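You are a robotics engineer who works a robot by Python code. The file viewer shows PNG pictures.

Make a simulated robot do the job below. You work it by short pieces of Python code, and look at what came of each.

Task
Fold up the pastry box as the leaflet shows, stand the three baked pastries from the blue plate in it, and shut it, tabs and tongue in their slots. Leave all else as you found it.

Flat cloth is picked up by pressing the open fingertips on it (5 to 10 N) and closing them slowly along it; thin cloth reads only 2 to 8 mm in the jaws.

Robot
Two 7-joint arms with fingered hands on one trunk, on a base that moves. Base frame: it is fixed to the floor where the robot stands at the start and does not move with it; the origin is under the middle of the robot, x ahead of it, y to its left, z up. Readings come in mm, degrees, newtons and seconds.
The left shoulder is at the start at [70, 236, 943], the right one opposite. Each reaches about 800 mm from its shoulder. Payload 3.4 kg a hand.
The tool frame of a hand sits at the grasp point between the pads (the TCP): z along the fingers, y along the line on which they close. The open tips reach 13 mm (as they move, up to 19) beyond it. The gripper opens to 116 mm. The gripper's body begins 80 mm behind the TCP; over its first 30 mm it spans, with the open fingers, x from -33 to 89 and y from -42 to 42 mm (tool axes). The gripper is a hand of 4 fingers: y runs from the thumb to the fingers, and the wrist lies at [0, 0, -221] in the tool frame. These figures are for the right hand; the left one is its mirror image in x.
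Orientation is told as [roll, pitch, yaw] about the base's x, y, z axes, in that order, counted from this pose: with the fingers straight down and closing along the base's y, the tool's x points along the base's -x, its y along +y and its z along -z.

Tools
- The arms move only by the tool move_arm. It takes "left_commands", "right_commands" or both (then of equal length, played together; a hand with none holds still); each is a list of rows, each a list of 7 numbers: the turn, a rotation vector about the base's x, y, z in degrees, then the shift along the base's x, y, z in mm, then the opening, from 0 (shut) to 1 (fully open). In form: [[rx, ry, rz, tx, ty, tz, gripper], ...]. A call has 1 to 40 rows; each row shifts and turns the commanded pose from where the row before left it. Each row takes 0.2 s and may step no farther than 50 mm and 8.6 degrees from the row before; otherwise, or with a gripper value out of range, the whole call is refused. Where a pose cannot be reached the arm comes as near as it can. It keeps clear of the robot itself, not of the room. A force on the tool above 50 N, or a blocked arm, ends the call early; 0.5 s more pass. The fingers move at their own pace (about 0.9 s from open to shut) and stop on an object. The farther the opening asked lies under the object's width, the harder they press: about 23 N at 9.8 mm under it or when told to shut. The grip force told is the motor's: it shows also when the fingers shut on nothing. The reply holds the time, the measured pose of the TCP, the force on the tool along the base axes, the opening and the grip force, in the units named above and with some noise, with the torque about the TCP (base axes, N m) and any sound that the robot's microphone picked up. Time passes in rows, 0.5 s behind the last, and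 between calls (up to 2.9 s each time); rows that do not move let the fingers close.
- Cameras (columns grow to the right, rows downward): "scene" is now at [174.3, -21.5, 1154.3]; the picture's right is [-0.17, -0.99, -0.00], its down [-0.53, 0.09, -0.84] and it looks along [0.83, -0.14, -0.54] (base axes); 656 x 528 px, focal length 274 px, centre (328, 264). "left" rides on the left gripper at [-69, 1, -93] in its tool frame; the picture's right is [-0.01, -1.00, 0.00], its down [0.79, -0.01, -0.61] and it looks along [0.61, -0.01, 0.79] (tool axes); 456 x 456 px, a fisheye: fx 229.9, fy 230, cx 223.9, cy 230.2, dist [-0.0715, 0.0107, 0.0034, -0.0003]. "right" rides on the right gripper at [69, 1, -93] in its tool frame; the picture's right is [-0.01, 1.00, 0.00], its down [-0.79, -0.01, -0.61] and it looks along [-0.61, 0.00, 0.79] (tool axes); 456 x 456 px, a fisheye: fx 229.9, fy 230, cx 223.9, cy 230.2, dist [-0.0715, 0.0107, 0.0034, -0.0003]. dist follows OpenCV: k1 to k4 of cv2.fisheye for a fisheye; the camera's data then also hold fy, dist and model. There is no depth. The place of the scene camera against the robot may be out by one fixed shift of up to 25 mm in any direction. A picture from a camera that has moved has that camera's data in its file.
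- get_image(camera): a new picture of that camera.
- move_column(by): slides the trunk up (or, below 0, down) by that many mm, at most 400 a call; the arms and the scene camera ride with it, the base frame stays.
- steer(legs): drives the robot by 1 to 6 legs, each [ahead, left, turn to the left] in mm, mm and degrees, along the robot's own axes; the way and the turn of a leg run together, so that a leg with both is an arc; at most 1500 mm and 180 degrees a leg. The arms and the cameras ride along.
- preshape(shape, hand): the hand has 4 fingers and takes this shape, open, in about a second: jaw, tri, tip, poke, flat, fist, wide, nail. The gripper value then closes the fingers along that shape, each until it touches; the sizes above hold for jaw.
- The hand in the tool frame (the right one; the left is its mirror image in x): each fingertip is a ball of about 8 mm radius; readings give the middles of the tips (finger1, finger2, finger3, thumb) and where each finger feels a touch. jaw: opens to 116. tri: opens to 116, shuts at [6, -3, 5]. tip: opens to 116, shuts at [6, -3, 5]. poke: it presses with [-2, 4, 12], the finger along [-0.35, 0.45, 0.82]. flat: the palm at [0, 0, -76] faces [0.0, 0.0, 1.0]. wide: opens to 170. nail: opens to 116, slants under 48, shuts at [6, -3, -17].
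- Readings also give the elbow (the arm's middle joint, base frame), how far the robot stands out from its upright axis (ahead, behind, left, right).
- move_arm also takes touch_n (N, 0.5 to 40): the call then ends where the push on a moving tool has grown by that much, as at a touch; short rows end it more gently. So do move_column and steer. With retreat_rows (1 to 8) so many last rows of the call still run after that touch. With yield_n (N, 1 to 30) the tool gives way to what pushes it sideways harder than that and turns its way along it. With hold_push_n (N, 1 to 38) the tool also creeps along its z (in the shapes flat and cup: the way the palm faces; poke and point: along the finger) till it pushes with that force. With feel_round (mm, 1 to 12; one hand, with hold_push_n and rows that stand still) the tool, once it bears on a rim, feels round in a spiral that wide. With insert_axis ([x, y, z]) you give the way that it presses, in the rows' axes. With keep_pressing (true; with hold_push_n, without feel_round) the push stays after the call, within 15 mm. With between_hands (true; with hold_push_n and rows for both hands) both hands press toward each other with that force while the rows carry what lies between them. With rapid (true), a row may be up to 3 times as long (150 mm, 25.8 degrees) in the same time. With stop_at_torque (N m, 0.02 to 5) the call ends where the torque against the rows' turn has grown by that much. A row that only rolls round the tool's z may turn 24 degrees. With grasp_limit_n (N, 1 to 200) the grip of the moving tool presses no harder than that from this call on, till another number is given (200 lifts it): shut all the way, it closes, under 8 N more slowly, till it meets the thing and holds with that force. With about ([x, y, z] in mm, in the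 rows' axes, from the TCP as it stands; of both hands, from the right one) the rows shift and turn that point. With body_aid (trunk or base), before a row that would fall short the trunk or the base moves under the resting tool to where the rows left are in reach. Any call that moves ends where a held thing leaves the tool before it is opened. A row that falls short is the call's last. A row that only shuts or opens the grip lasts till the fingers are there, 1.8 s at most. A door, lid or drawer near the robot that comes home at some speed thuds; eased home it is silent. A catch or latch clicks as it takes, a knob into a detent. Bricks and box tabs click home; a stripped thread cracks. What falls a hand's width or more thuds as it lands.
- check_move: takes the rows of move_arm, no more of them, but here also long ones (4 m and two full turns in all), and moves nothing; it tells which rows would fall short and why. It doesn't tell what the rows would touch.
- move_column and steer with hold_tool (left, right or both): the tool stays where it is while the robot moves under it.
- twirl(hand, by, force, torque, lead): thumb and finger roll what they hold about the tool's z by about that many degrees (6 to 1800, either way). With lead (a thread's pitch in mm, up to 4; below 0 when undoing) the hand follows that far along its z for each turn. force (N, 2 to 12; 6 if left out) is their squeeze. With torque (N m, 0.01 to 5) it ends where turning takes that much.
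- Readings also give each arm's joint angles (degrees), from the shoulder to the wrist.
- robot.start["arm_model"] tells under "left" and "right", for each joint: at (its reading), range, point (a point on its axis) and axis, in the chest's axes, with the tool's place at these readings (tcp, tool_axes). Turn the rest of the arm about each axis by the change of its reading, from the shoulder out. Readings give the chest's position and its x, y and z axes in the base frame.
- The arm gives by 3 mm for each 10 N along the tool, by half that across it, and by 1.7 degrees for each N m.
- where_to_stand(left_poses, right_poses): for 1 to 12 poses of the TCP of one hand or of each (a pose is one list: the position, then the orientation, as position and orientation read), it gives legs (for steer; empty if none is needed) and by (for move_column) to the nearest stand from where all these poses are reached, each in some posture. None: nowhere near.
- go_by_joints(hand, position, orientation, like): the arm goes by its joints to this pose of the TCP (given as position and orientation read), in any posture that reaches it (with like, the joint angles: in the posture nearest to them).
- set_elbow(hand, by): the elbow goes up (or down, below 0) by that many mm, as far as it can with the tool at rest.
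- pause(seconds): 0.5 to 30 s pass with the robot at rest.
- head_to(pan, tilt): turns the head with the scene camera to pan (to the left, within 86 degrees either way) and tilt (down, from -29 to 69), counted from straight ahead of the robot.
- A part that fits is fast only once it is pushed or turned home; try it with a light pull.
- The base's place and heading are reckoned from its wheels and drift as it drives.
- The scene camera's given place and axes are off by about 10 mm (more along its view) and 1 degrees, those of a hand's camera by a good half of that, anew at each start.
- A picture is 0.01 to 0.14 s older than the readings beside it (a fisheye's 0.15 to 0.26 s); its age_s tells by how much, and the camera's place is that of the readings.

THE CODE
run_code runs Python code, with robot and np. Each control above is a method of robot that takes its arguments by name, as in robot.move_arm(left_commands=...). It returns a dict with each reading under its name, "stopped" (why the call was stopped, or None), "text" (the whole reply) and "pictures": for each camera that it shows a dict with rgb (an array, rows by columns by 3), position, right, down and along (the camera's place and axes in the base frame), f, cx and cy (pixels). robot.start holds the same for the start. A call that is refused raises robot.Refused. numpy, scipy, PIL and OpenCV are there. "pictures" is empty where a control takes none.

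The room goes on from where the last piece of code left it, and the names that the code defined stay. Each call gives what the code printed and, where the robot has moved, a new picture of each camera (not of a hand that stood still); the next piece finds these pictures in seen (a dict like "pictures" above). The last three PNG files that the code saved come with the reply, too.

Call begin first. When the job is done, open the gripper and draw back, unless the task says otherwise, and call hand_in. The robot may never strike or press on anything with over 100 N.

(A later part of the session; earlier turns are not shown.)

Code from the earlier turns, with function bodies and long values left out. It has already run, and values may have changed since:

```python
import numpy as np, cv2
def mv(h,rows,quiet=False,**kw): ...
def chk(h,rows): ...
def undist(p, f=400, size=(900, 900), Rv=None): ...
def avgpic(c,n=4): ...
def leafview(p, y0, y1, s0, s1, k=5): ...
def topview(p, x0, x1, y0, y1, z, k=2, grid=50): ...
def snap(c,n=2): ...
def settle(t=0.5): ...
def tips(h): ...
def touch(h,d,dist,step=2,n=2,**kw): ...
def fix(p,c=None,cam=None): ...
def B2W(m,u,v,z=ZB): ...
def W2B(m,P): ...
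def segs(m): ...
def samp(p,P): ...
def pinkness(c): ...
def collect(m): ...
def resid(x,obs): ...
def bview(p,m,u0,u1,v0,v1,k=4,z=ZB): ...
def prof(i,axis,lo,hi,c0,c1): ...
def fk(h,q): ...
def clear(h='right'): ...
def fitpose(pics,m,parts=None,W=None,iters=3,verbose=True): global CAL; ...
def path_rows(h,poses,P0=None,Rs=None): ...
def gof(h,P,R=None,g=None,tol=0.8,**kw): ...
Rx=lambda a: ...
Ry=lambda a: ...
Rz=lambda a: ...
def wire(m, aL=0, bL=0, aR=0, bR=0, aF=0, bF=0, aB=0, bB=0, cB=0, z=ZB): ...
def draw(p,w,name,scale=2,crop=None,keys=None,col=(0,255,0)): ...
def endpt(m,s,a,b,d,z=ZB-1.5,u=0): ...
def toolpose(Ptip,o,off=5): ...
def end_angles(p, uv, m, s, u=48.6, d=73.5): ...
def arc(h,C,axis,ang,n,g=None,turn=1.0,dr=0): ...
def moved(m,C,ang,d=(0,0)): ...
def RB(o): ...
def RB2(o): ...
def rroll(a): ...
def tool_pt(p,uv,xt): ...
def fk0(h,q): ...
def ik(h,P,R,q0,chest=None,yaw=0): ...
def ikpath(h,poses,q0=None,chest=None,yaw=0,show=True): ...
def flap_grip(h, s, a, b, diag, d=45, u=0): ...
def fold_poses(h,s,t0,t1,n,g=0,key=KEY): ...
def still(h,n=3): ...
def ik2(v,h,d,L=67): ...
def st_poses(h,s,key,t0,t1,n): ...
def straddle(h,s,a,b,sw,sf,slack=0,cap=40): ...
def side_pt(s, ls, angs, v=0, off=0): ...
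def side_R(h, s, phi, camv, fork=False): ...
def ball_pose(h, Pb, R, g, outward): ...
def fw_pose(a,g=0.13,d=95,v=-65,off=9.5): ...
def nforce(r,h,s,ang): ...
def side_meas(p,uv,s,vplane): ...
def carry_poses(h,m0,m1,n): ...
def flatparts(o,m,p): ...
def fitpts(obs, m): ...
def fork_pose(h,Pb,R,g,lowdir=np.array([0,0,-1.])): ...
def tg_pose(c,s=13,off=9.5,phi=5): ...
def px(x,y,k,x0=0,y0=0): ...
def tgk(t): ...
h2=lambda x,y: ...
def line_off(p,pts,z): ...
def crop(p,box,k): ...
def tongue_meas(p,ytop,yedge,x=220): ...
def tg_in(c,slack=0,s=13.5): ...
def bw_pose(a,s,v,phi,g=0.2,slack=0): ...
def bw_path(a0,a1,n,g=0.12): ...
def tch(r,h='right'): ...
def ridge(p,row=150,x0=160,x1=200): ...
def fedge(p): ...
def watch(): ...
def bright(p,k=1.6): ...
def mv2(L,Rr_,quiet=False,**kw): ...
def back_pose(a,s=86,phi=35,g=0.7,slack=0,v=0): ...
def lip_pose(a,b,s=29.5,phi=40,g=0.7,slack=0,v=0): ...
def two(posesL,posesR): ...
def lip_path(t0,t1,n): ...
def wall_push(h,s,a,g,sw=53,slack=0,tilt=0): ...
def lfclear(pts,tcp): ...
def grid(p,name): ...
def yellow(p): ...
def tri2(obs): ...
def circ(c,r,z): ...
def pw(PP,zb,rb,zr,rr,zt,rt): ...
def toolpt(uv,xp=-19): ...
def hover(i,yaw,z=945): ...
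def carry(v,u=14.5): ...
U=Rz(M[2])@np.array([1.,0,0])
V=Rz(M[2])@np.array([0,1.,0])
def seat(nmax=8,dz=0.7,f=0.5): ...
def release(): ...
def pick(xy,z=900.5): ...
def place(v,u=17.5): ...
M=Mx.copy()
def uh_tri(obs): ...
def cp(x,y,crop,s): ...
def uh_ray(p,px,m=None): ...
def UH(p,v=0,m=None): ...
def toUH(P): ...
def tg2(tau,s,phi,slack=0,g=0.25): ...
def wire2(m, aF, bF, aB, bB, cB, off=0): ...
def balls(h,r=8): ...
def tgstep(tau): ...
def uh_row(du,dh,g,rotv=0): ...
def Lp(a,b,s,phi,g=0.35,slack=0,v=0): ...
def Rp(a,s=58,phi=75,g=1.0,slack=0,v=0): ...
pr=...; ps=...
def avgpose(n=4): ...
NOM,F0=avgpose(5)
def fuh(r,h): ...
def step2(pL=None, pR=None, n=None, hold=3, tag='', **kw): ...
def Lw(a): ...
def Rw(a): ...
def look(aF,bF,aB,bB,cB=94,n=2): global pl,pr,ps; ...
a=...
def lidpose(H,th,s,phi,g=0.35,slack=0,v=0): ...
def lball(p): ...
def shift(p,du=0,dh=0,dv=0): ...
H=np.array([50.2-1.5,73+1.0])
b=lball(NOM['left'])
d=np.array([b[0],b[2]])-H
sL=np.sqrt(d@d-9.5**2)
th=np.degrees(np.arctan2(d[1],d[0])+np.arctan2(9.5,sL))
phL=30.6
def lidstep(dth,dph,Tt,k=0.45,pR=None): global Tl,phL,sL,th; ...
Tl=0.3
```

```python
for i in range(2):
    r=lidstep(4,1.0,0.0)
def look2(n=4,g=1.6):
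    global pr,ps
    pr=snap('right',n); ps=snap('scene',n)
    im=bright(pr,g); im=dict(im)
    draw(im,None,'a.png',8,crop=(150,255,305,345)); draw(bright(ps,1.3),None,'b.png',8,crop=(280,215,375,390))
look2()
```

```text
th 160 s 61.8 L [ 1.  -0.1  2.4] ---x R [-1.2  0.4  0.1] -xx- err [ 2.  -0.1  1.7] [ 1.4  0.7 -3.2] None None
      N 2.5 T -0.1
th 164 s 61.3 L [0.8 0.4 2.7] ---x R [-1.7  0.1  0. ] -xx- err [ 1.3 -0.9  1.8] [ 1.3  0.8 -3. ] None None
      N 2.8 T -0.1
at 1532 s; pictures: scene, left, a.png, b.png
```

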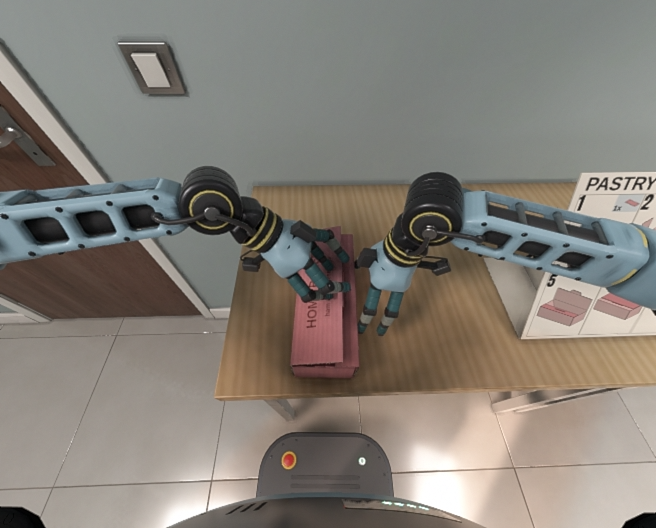

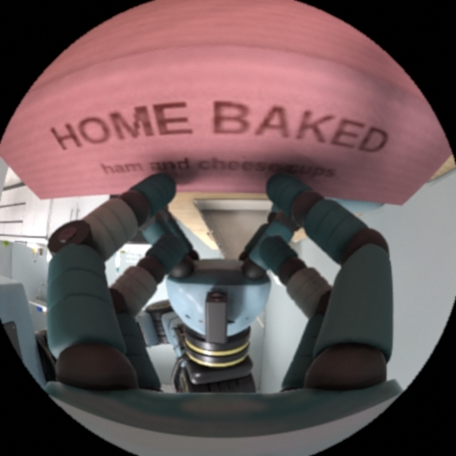

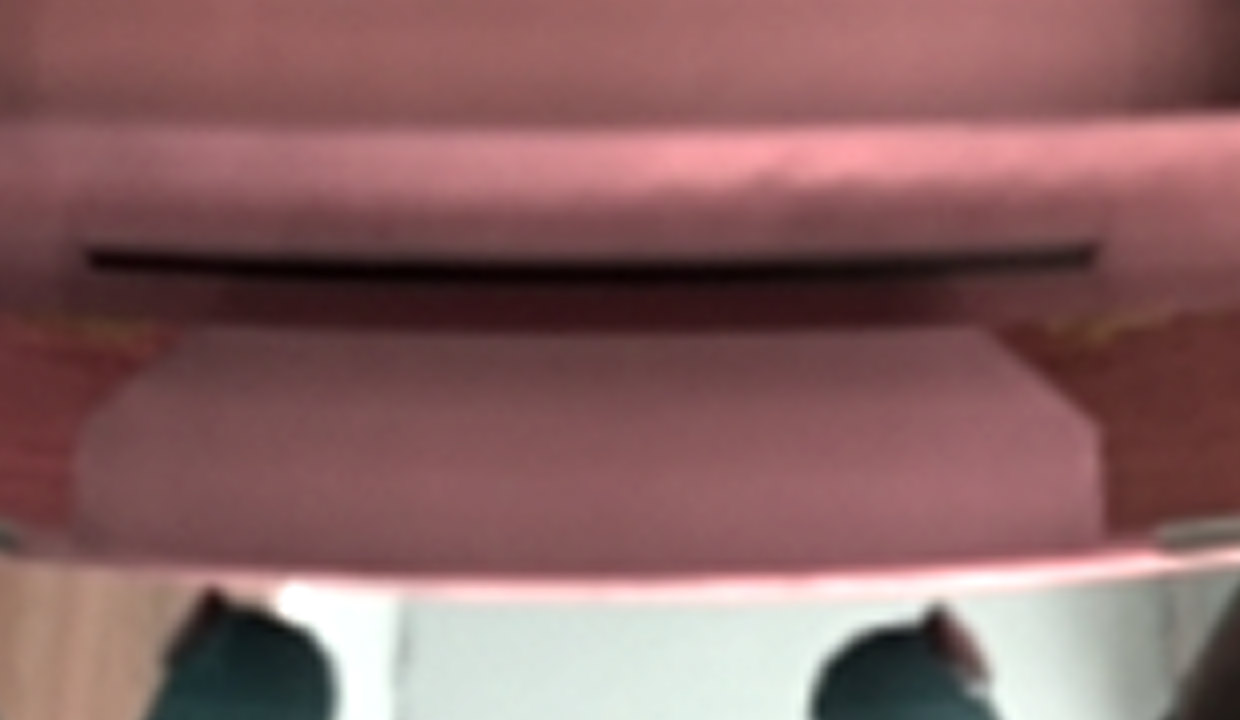

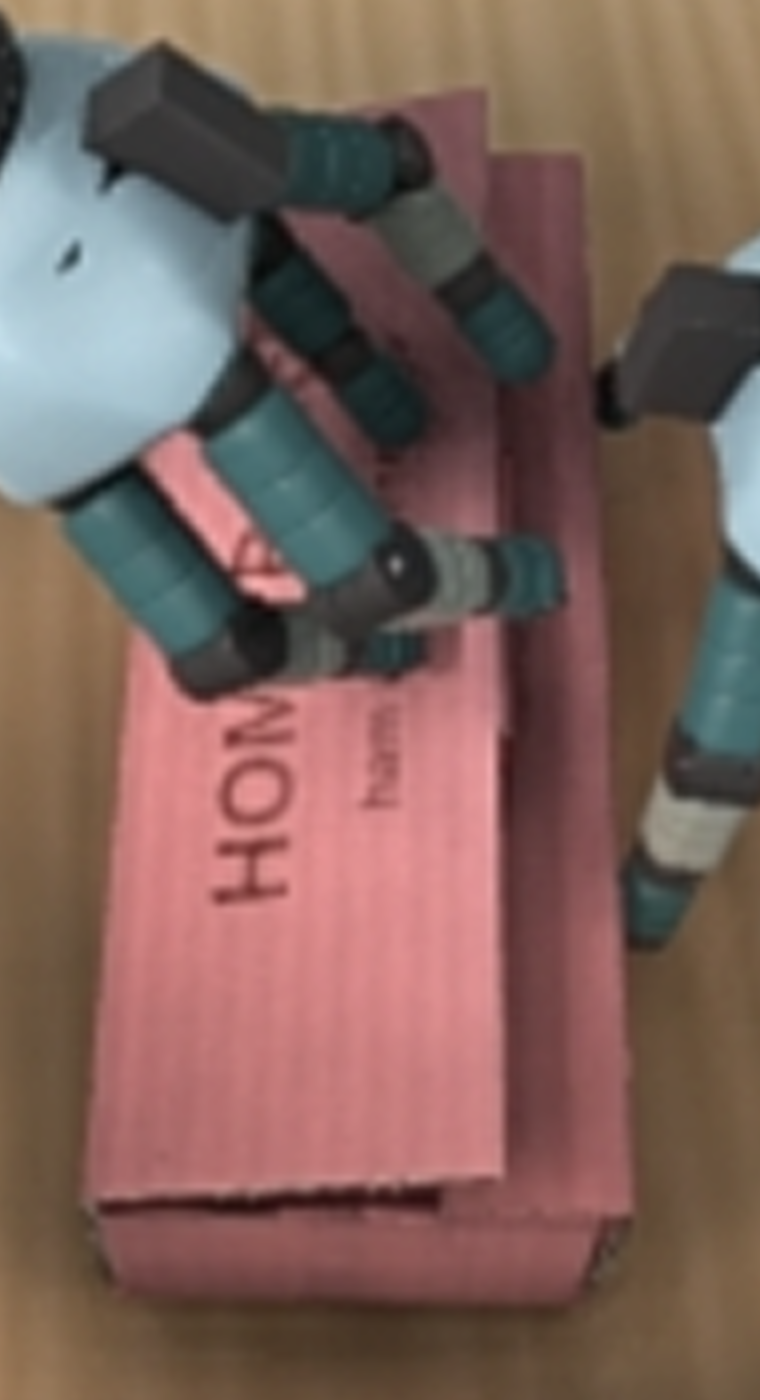

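```python
r=step2(None,[shift(NOM['right'],-0.9)],n=1,hold=3,tag='r-0.9')
for i in range(4):
    r=lidstep(1.5,0.3,0.0,k=0.0)
    f=fuh(r,'left')
    if r['stopped'] or r.get('heard') or f[2]>4.0: break
look2()
```

```text
r-0.9 L [0.9 0.7 2.1] ---x R [-1.2 -0.3 -0.9] -xx- err [ 1.2 -0.9  1.7] [ 0.4  1.6 -3. ] None None
th 166 s 61.2 L [-0.1  0.9  2.2] ---x R [-1.3  0.2  0.1] -xx- err [ 3.  -0.9  1. ] [ 0.5  1.6 -3.1] None None
      N 2.1 T 0.7
th 167 s 61.0 L [0.7 0.1 1.9] ---x R [-1.8  0.1  0.4] -xx- err [ 1.4 -1.1  1.5] [ 0.9  1.7 -3.2] None None
      N 2.0 T -0.2
th 169 s 60.8 L [ 0.8 -0.2  4. ] ---x R [-1.4 -0.4  0.4] -xx- err [-0.7 -2.3  2.2] [ 0.8  1.7 -3.1] None None
      N 4.1 T 0.0
th 170 s 60.7 L [0.9 0.3 7.4] ---x R [-1.6 -0.  -0. ] -xx- err [ 0.1 -2.3  3.7] [ 0.8  1.9 -3. ] None None
      N 7.4 T 0.4
at 1540 s; pictures: scene, left, a.png, b.png
```

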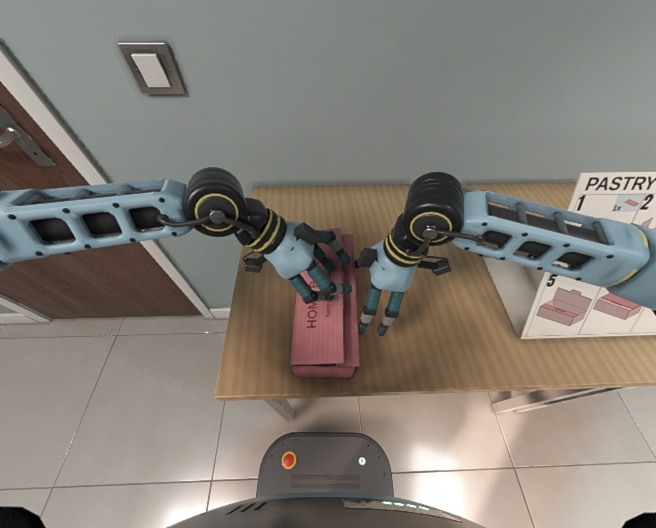

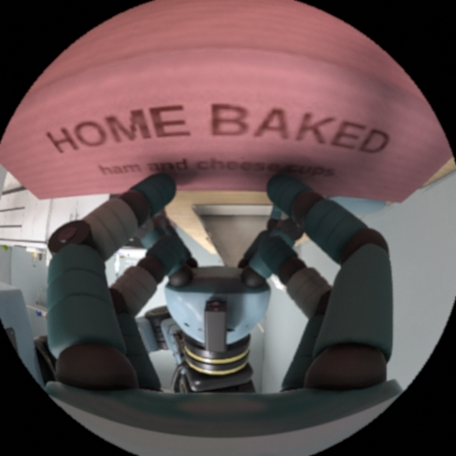

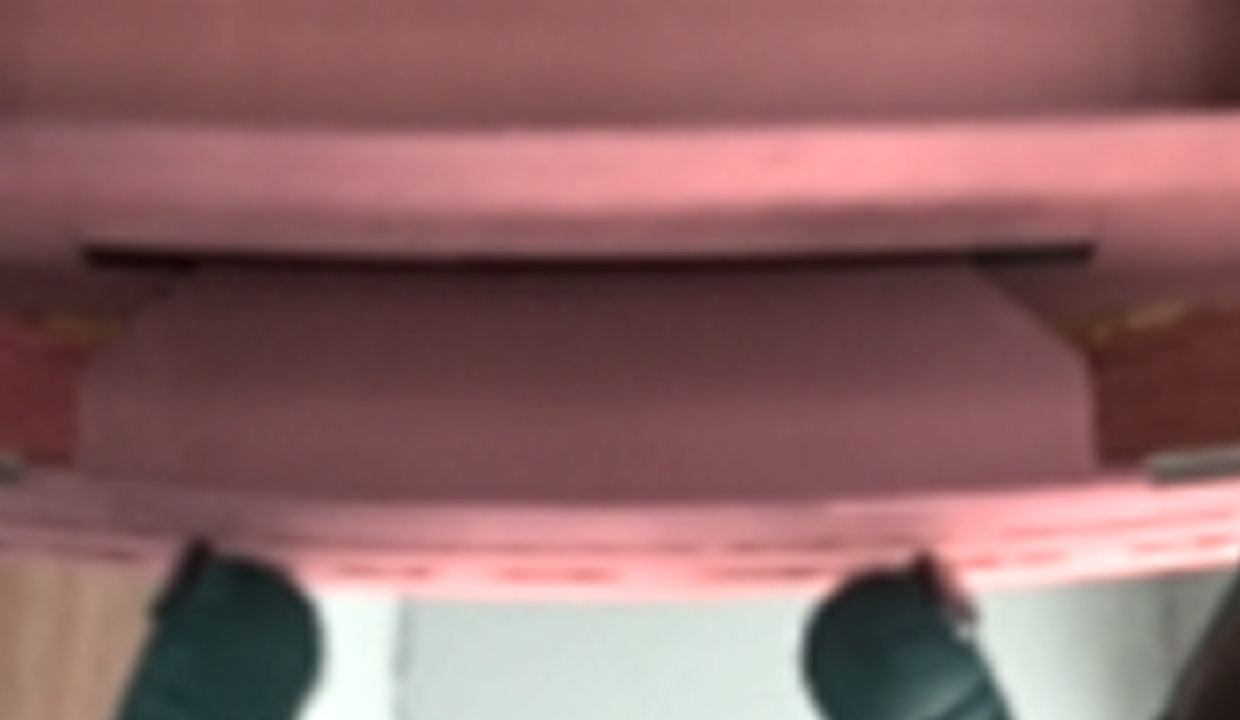

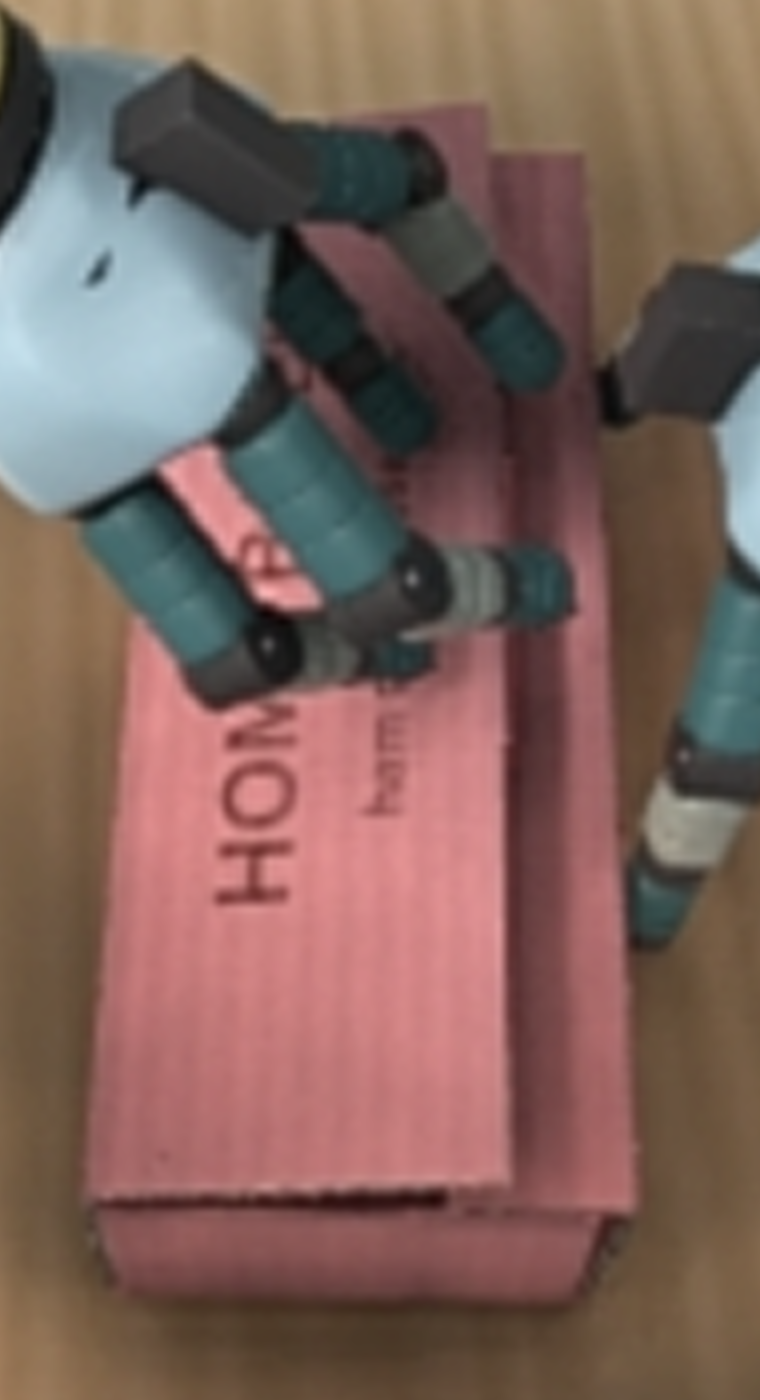

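```python
pr_land=pr
r=lidstep(-3.2,-0.6,0.0,k=0.0)
r=step2(None,[shift(NOM['right'],1.0),shift(NOM['right'],2.0)],n=1,hold=4,tag='r+2')
look2()
```

```text
th 167 s 61.0 L [-0.5 -0.3  3.1] ---x R [-1.3 -0.1  0.3] -xx- err [-1.  -2.1  0.9] [ 0.8  1.5 -3.1] None None
      N 2.9 T 1.1
r+2 L [ 0.6 -0.4  1.8] ---x R [-1.7  0.4 -0.5] -xx- err [-0.9 -1.8  0.7] [ 1.1 -0.5 -3.2] None None
at 1543 s; pictures: scene, a.png, b.png
```

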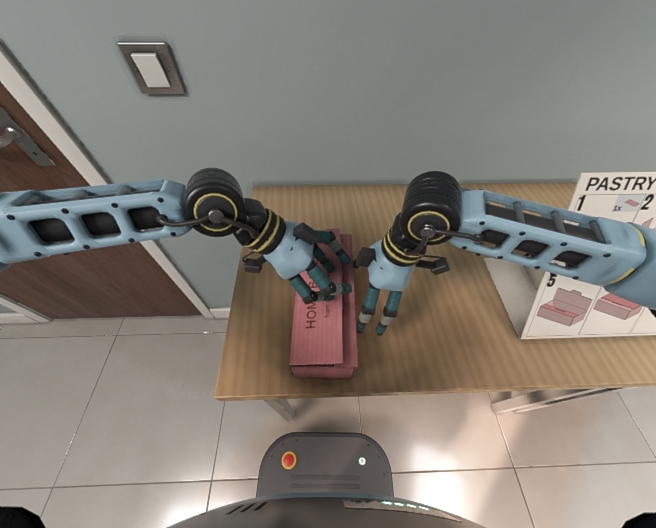

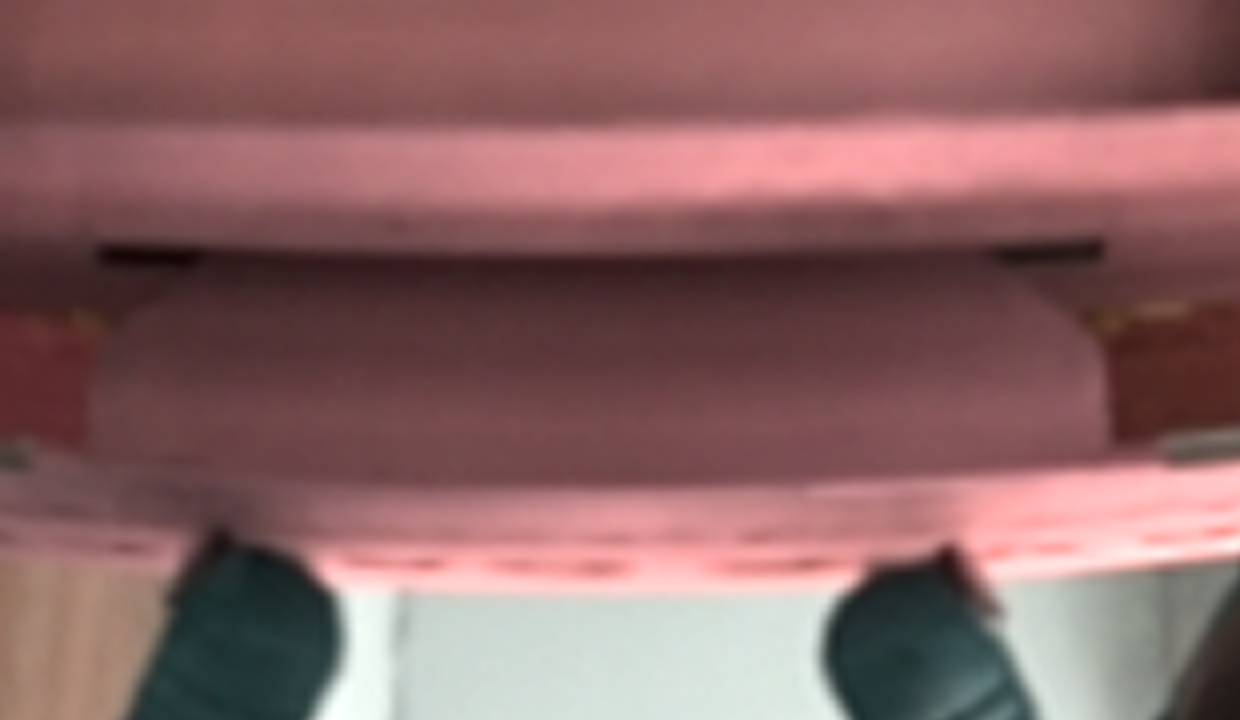

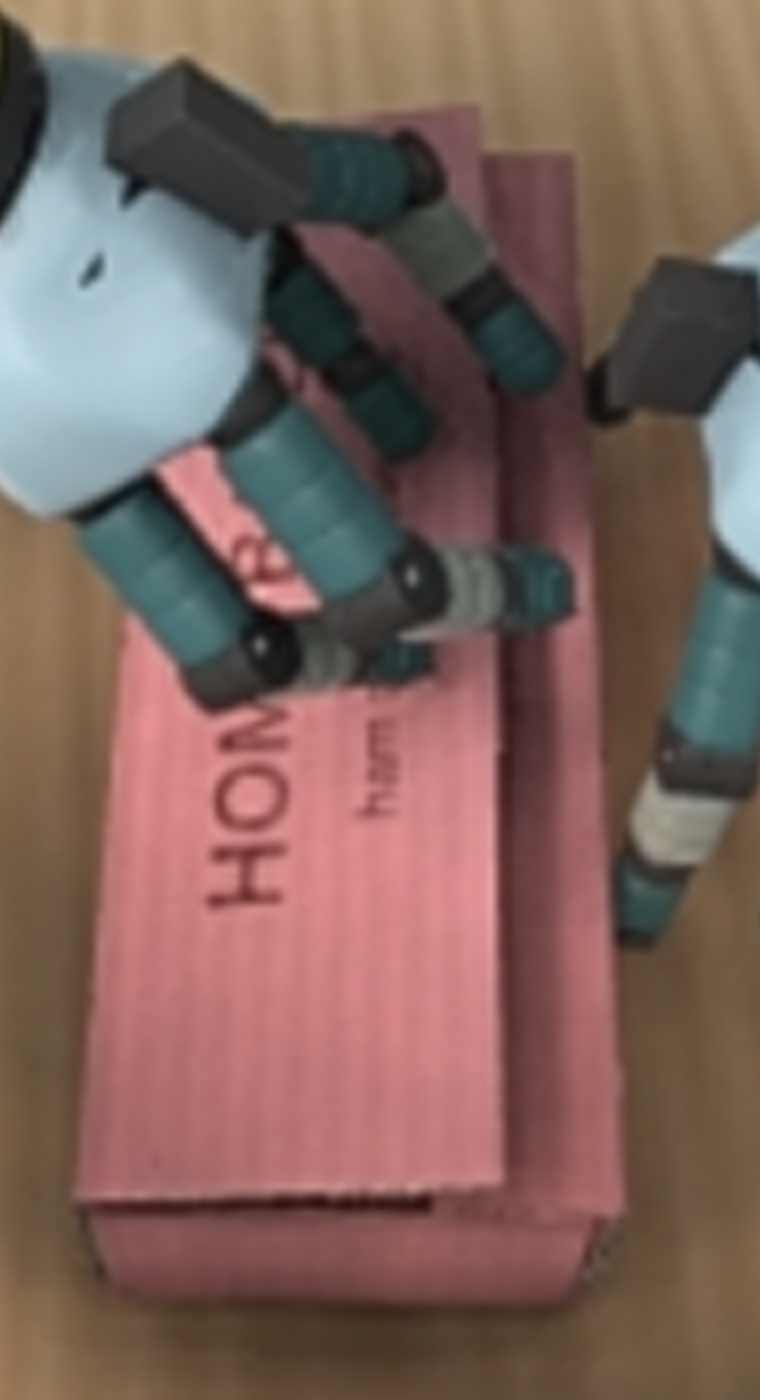

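```python
for i in range(5):
    r=lidstep(1.4,0.3,0.0,k=0.0)
    f=fuh(r,'left')
    if r['stopped'] or r.get('heard') or f[2]>3.8: break
look2(3)
```

```text
th 168 s 60.9 L [-0.3  0.2  1.5] ---x R [-1.4  0.3  0.2] -xx- err [ 1.6 -1.6  0.7] [ 1.2 -0.6 -3.3] None None
      N 1.4 T 0.6
th 170 s 60.7 L [ 0.7 -0.5  1.5] ---x R [-1.3  0.9  0.2] -xx- err [-0.2 -0.7  1.1] [ 1.  -0.6 -3.5] None None
      N 1.6 T -0.5
th 171 s 60.6 L [-0.   0.1  2.2] ---x R [-1.7 -0.2  0.1] -xx- err [1.3 0.2 0.5] [ 0.8 -0.7 -3.5] None None
      N 2.2 T 0.4
th 173 s 60.4 L [-0.1  1.1  2.2] ---x R [-1.3 -0.3 -0.3] -xx- err [1.1 1.6 1. ] [ 0.9 -0.6 -3.7] None None
      N 2.1 T 0.4
th 174 s 60.3 L [0.1 0.5 2. ] ---x R [-1.2  0.2  0.2] -xx- err [ 1.3 -0.5  1.9] [ 1.1 -0.6 -3.7] None None
      N 2.0 T 0.1
at 1551 s; pictures: scene, left, a.png, b.png
```

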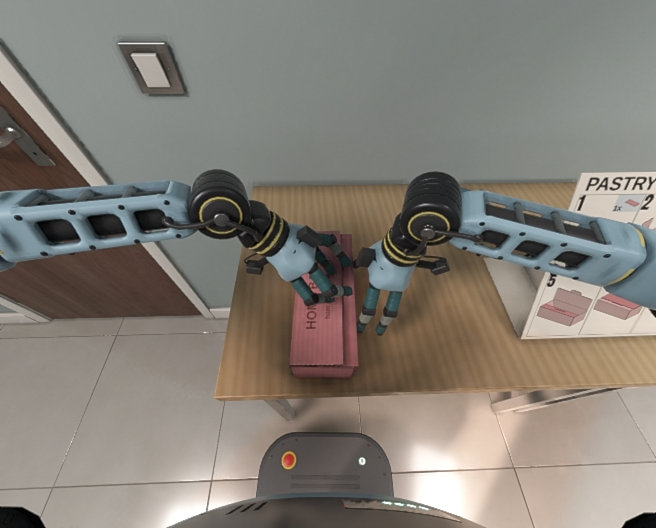

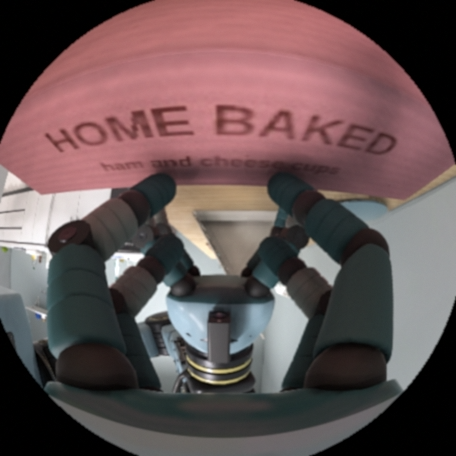

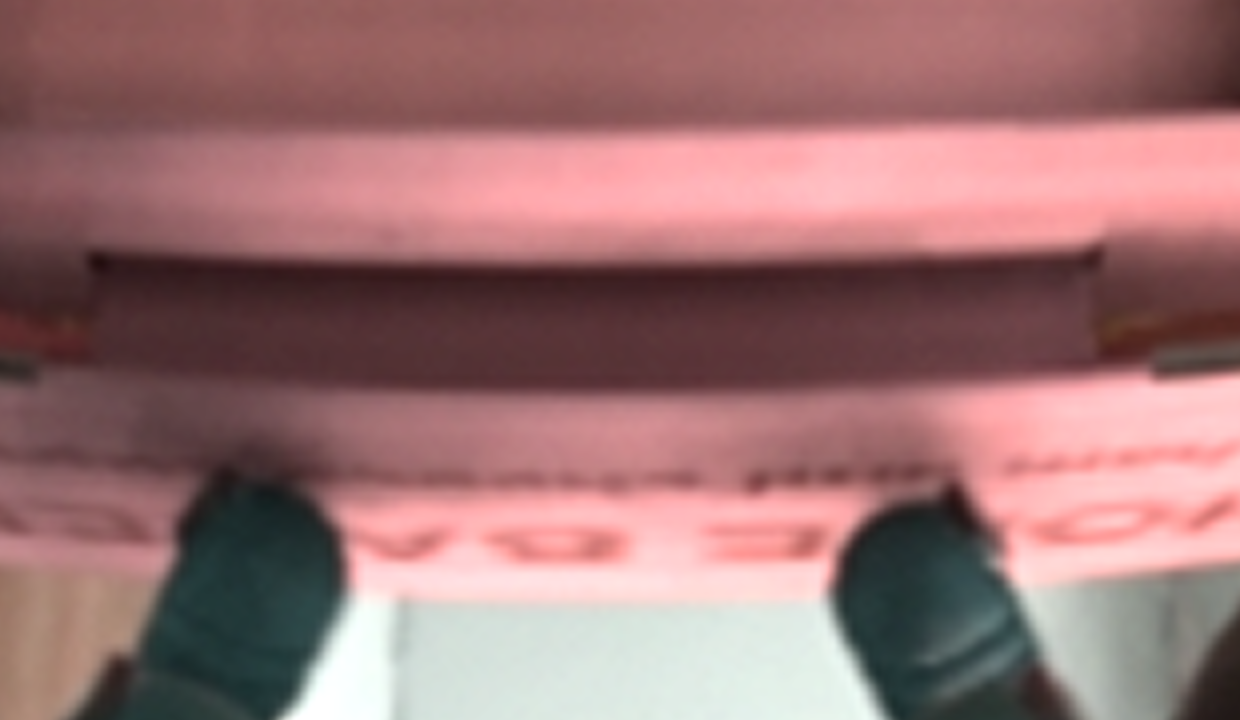

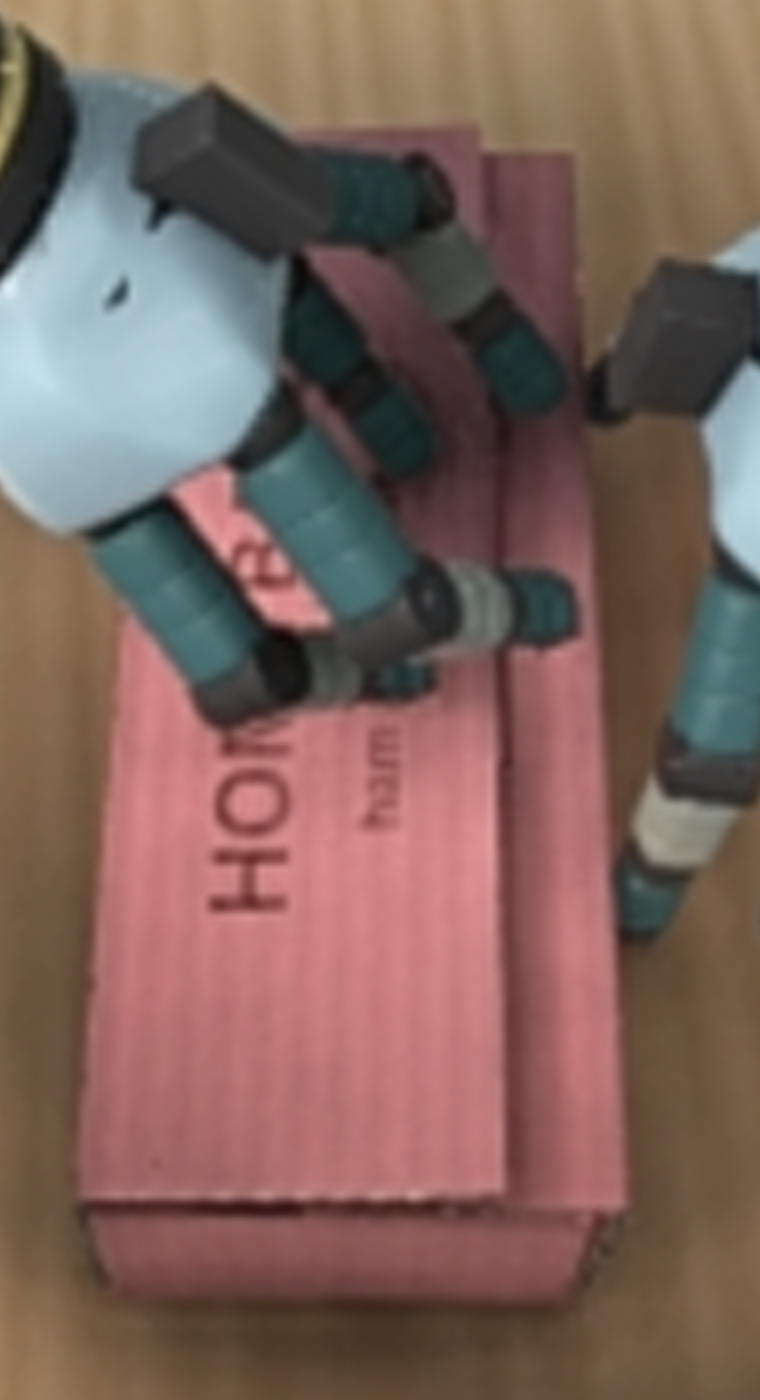

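```python
for i in range(9):
    r=lidstep(1.0,0.2,0.0,k=0.0)
    f=fuh(r,'left')
    if r['stopped'] or r.get('heard') or f[2]>4.5: break
look2(3)
```

```text
th 175 s 60.1 L [-1.   0.6  2.6] ---x R [-1.  -0.3  0.1] -xx- err [ 0.9 -0.6  1. ] [ 0.9 -0.5 -2.6] None None
      N 2.5 T 1.2
th 176 s 60.0 L [-0.3  0.2  2. ] ---x R [-1.2 -0.2  0.1] -xx- err [ 1.8 -0.2  0. ] [ 0.9 -0.6 -2.4] None None
      N 2.0 T 0.5
th 177 s 59.9 L [-0.3  0.8  3.5] ---x R [-0.9 -0.4  0. ] -xx- err [1.7 0.  0.2] [ 1.2 -0.2 -2.3] None click, click
      N 3.4 T 0.5
at 1556 s; pictures: scene, left, a.png, b.png
```

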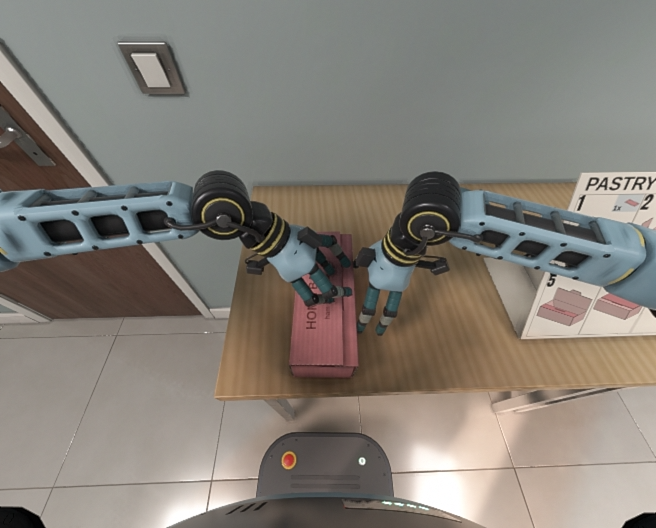

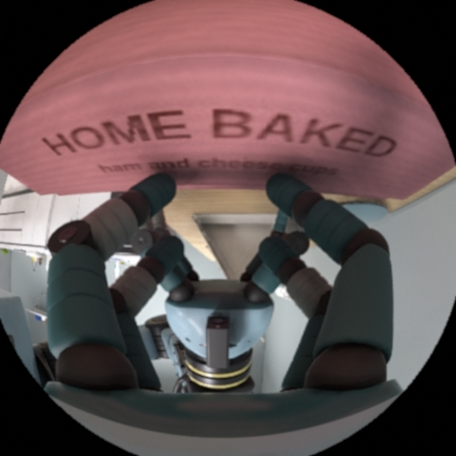

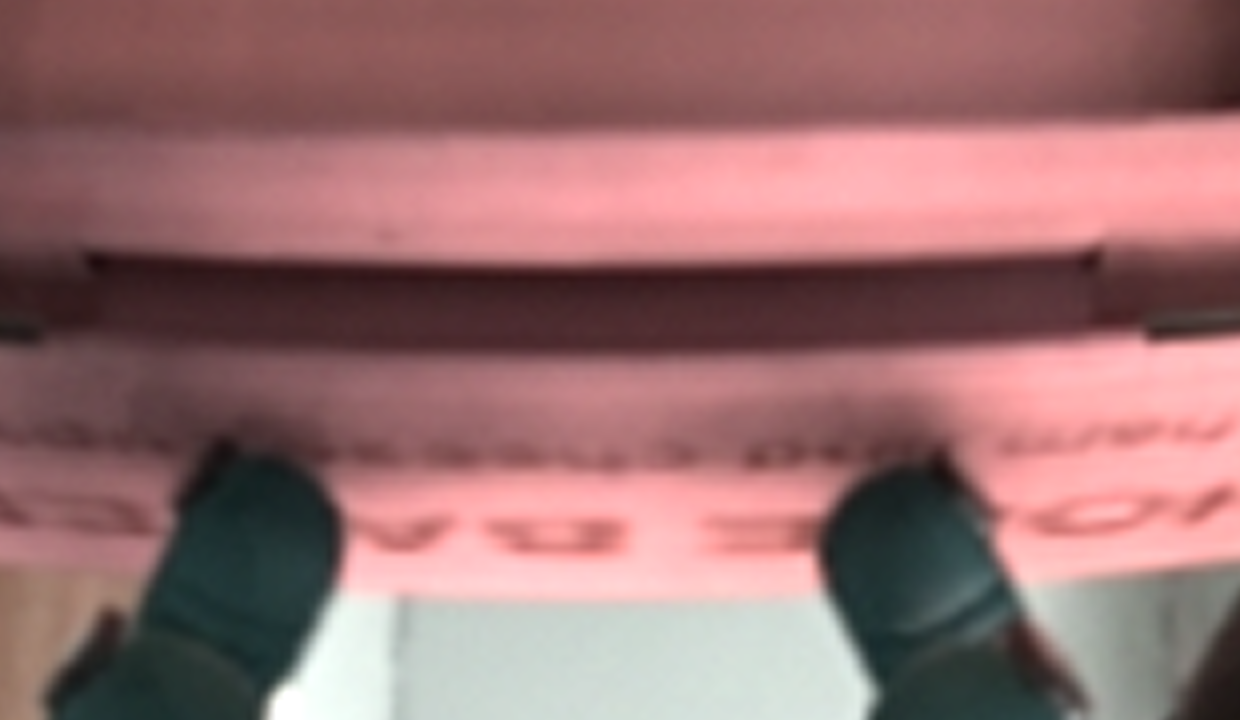

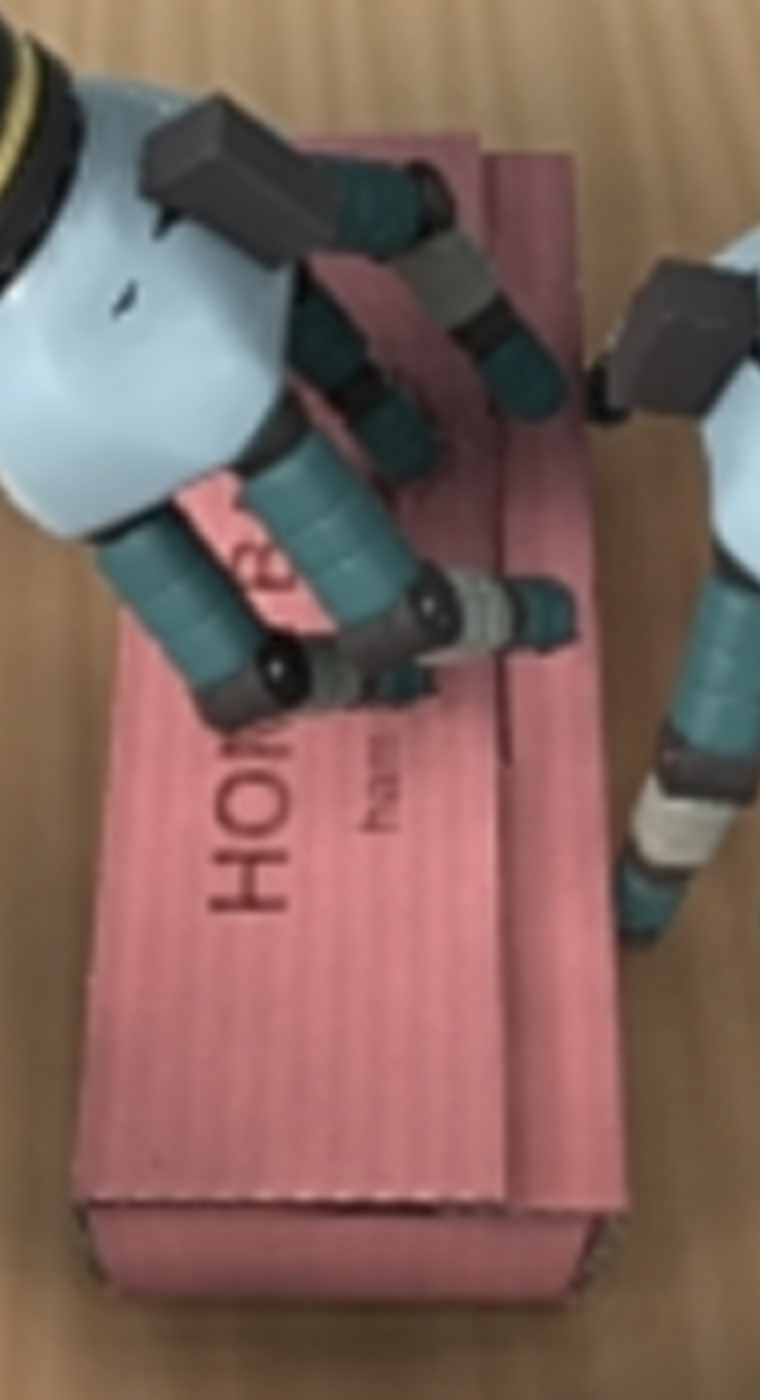

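```python
for i in range(6):
    r=lidstep(0.8,0.15,0.0,k=0.0)
    f=fuh(r,'left')
    if r['stopped'] or f[2]>4.6: break
look2(3)
```

```text
th 178 s 59.8 L [-0.5  1.   4.1] ---x R [-0.7 -0.1 -0.3] -xx- err [1.6 0.2 0.6] [ 1.  -0.3 -2.3] None None
      N 4.1 T 0.7
th 179 s 59.7 L [1.6 0.9 7.6] ---x R [-1.4  0.1  0. ] -xx- err [ 2.3 -0.7  2. ] [ 1.2 -0.3 -2.3] None None
      N 7.7 T -1.4
at 1559 s; pictures: scene, a.png, b.png
```

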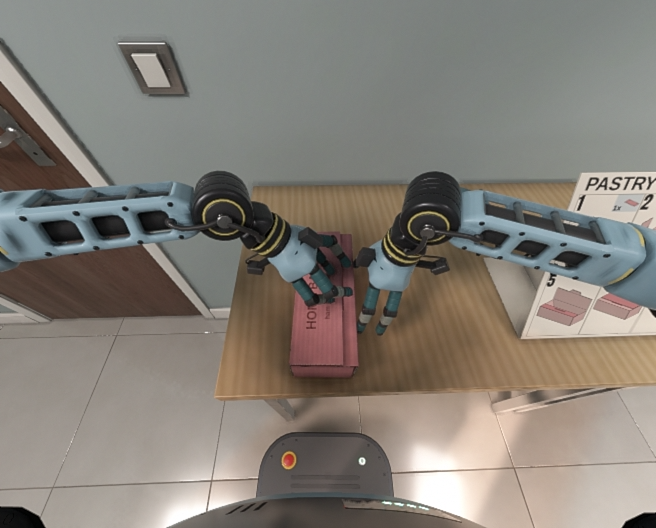

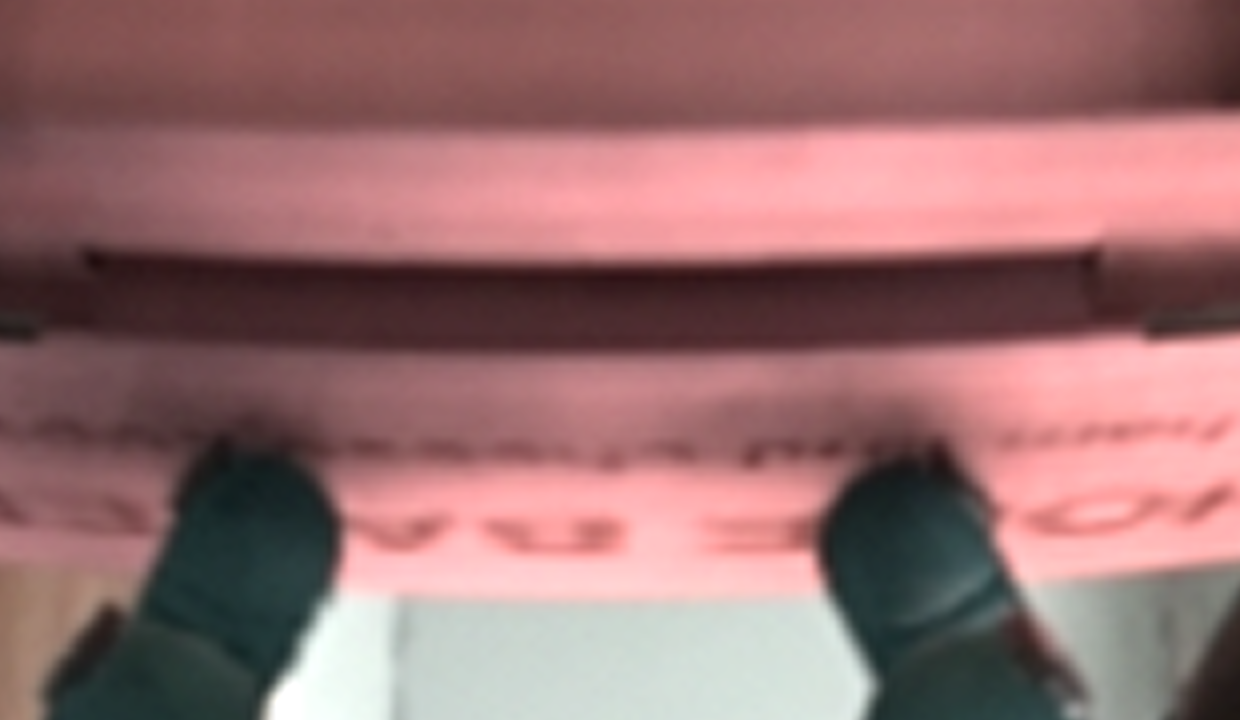

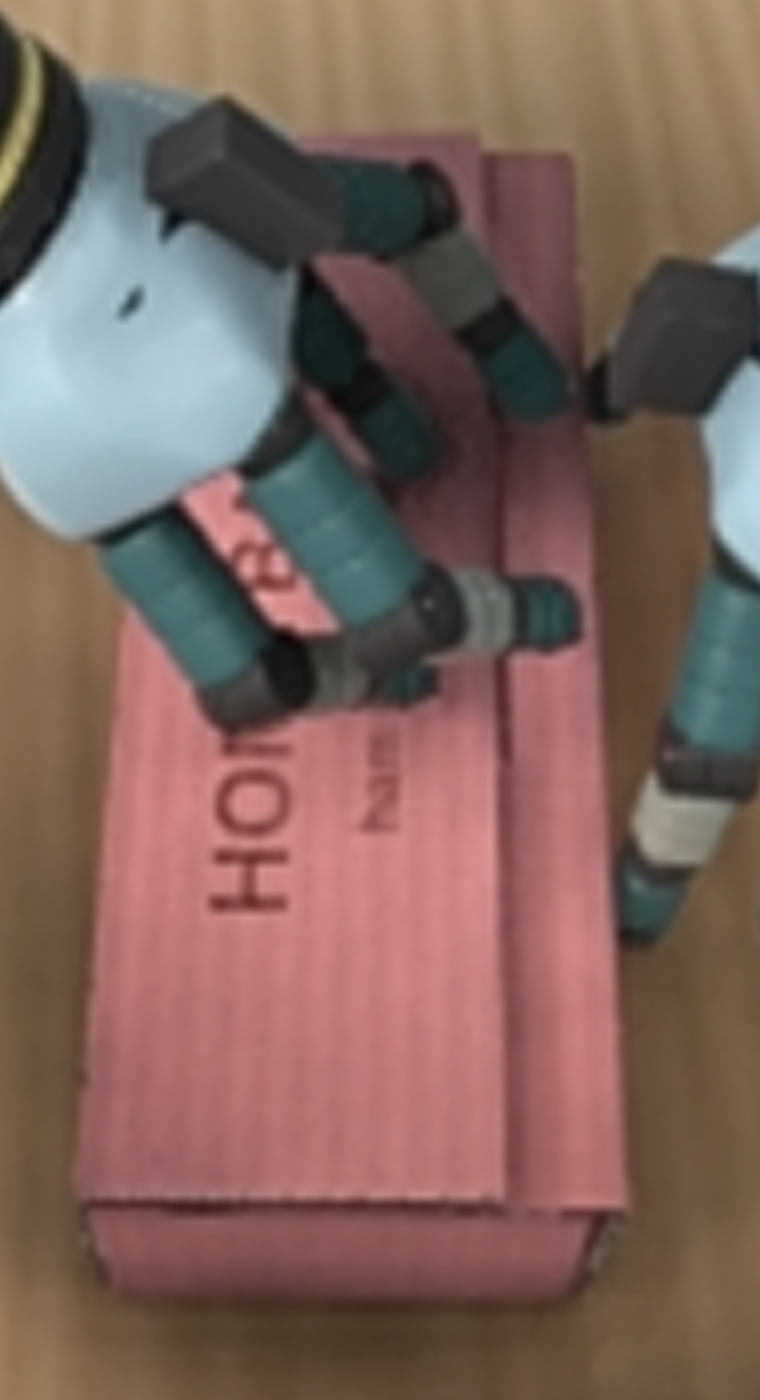

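```python
r=lidstep(-1.3,-0.25,0.0,k=0.0)
r=settle(12); print(fuh(r,'left'),fuh(r,'right'),r.get('heard'))
for dh in (1,1,1.5,2.5,4):
    r=step2([shift(NOM['left'],0,dh)],None,n=2,hold=4,tag='up %.1f'%dh)
    if r.get('heard'): break
look2(3)
```

```text
th 177 s 59.9 L [2.1 1.5 5.3] ---x R [-1.4  0.2  0.1] -xx- err [ 2.3 -0.2  0.8] [ 1.2 -0.1 -2.1] None None
      N 5.4 T -1.8
[0.9 0.4 4.3] [-1.2  0.  -0.1] None
up 1.0 L [ 0.3 -0.   2.4] ---x R [-0.9 -0.3 -0.1] -xx- err [ 0.3 -1.1  0.7] [ 1.  -0.5 -2.4] None None
up 1.0 L [-0.   0.3 -0.2] ---- R [-0.8  0.6 -0.3] -xx- err [ 1.9 -1.2 -0.4] [ 1.1 -0.5 -2.4] None None
up 1.5 L [-0.3  0.1 -0.1] ---- R [-0.9  0.2  0.2] -x-- err [ 1.4 -0.5 -0.3] [ 1.1 -0.7 -2.4] None None
up 2.5 L [ 0.2  0.1 -0.2] ---- R [-0.7 -0.1 -0.1] -xx- err [ 1.8 -0.7 -0.3] [ 1.1 -0.5 -2.3] None None
up 4.0 L [-0.3 -0.1  0.1] ---- R [-0.7 -0.3 -0.3] -x-- err [ 1.3 -0.6  0.3] [ 1.1 -0.5 -2.5] None None
at 1580 s; pictures: scene, left, a.png, b.png
```

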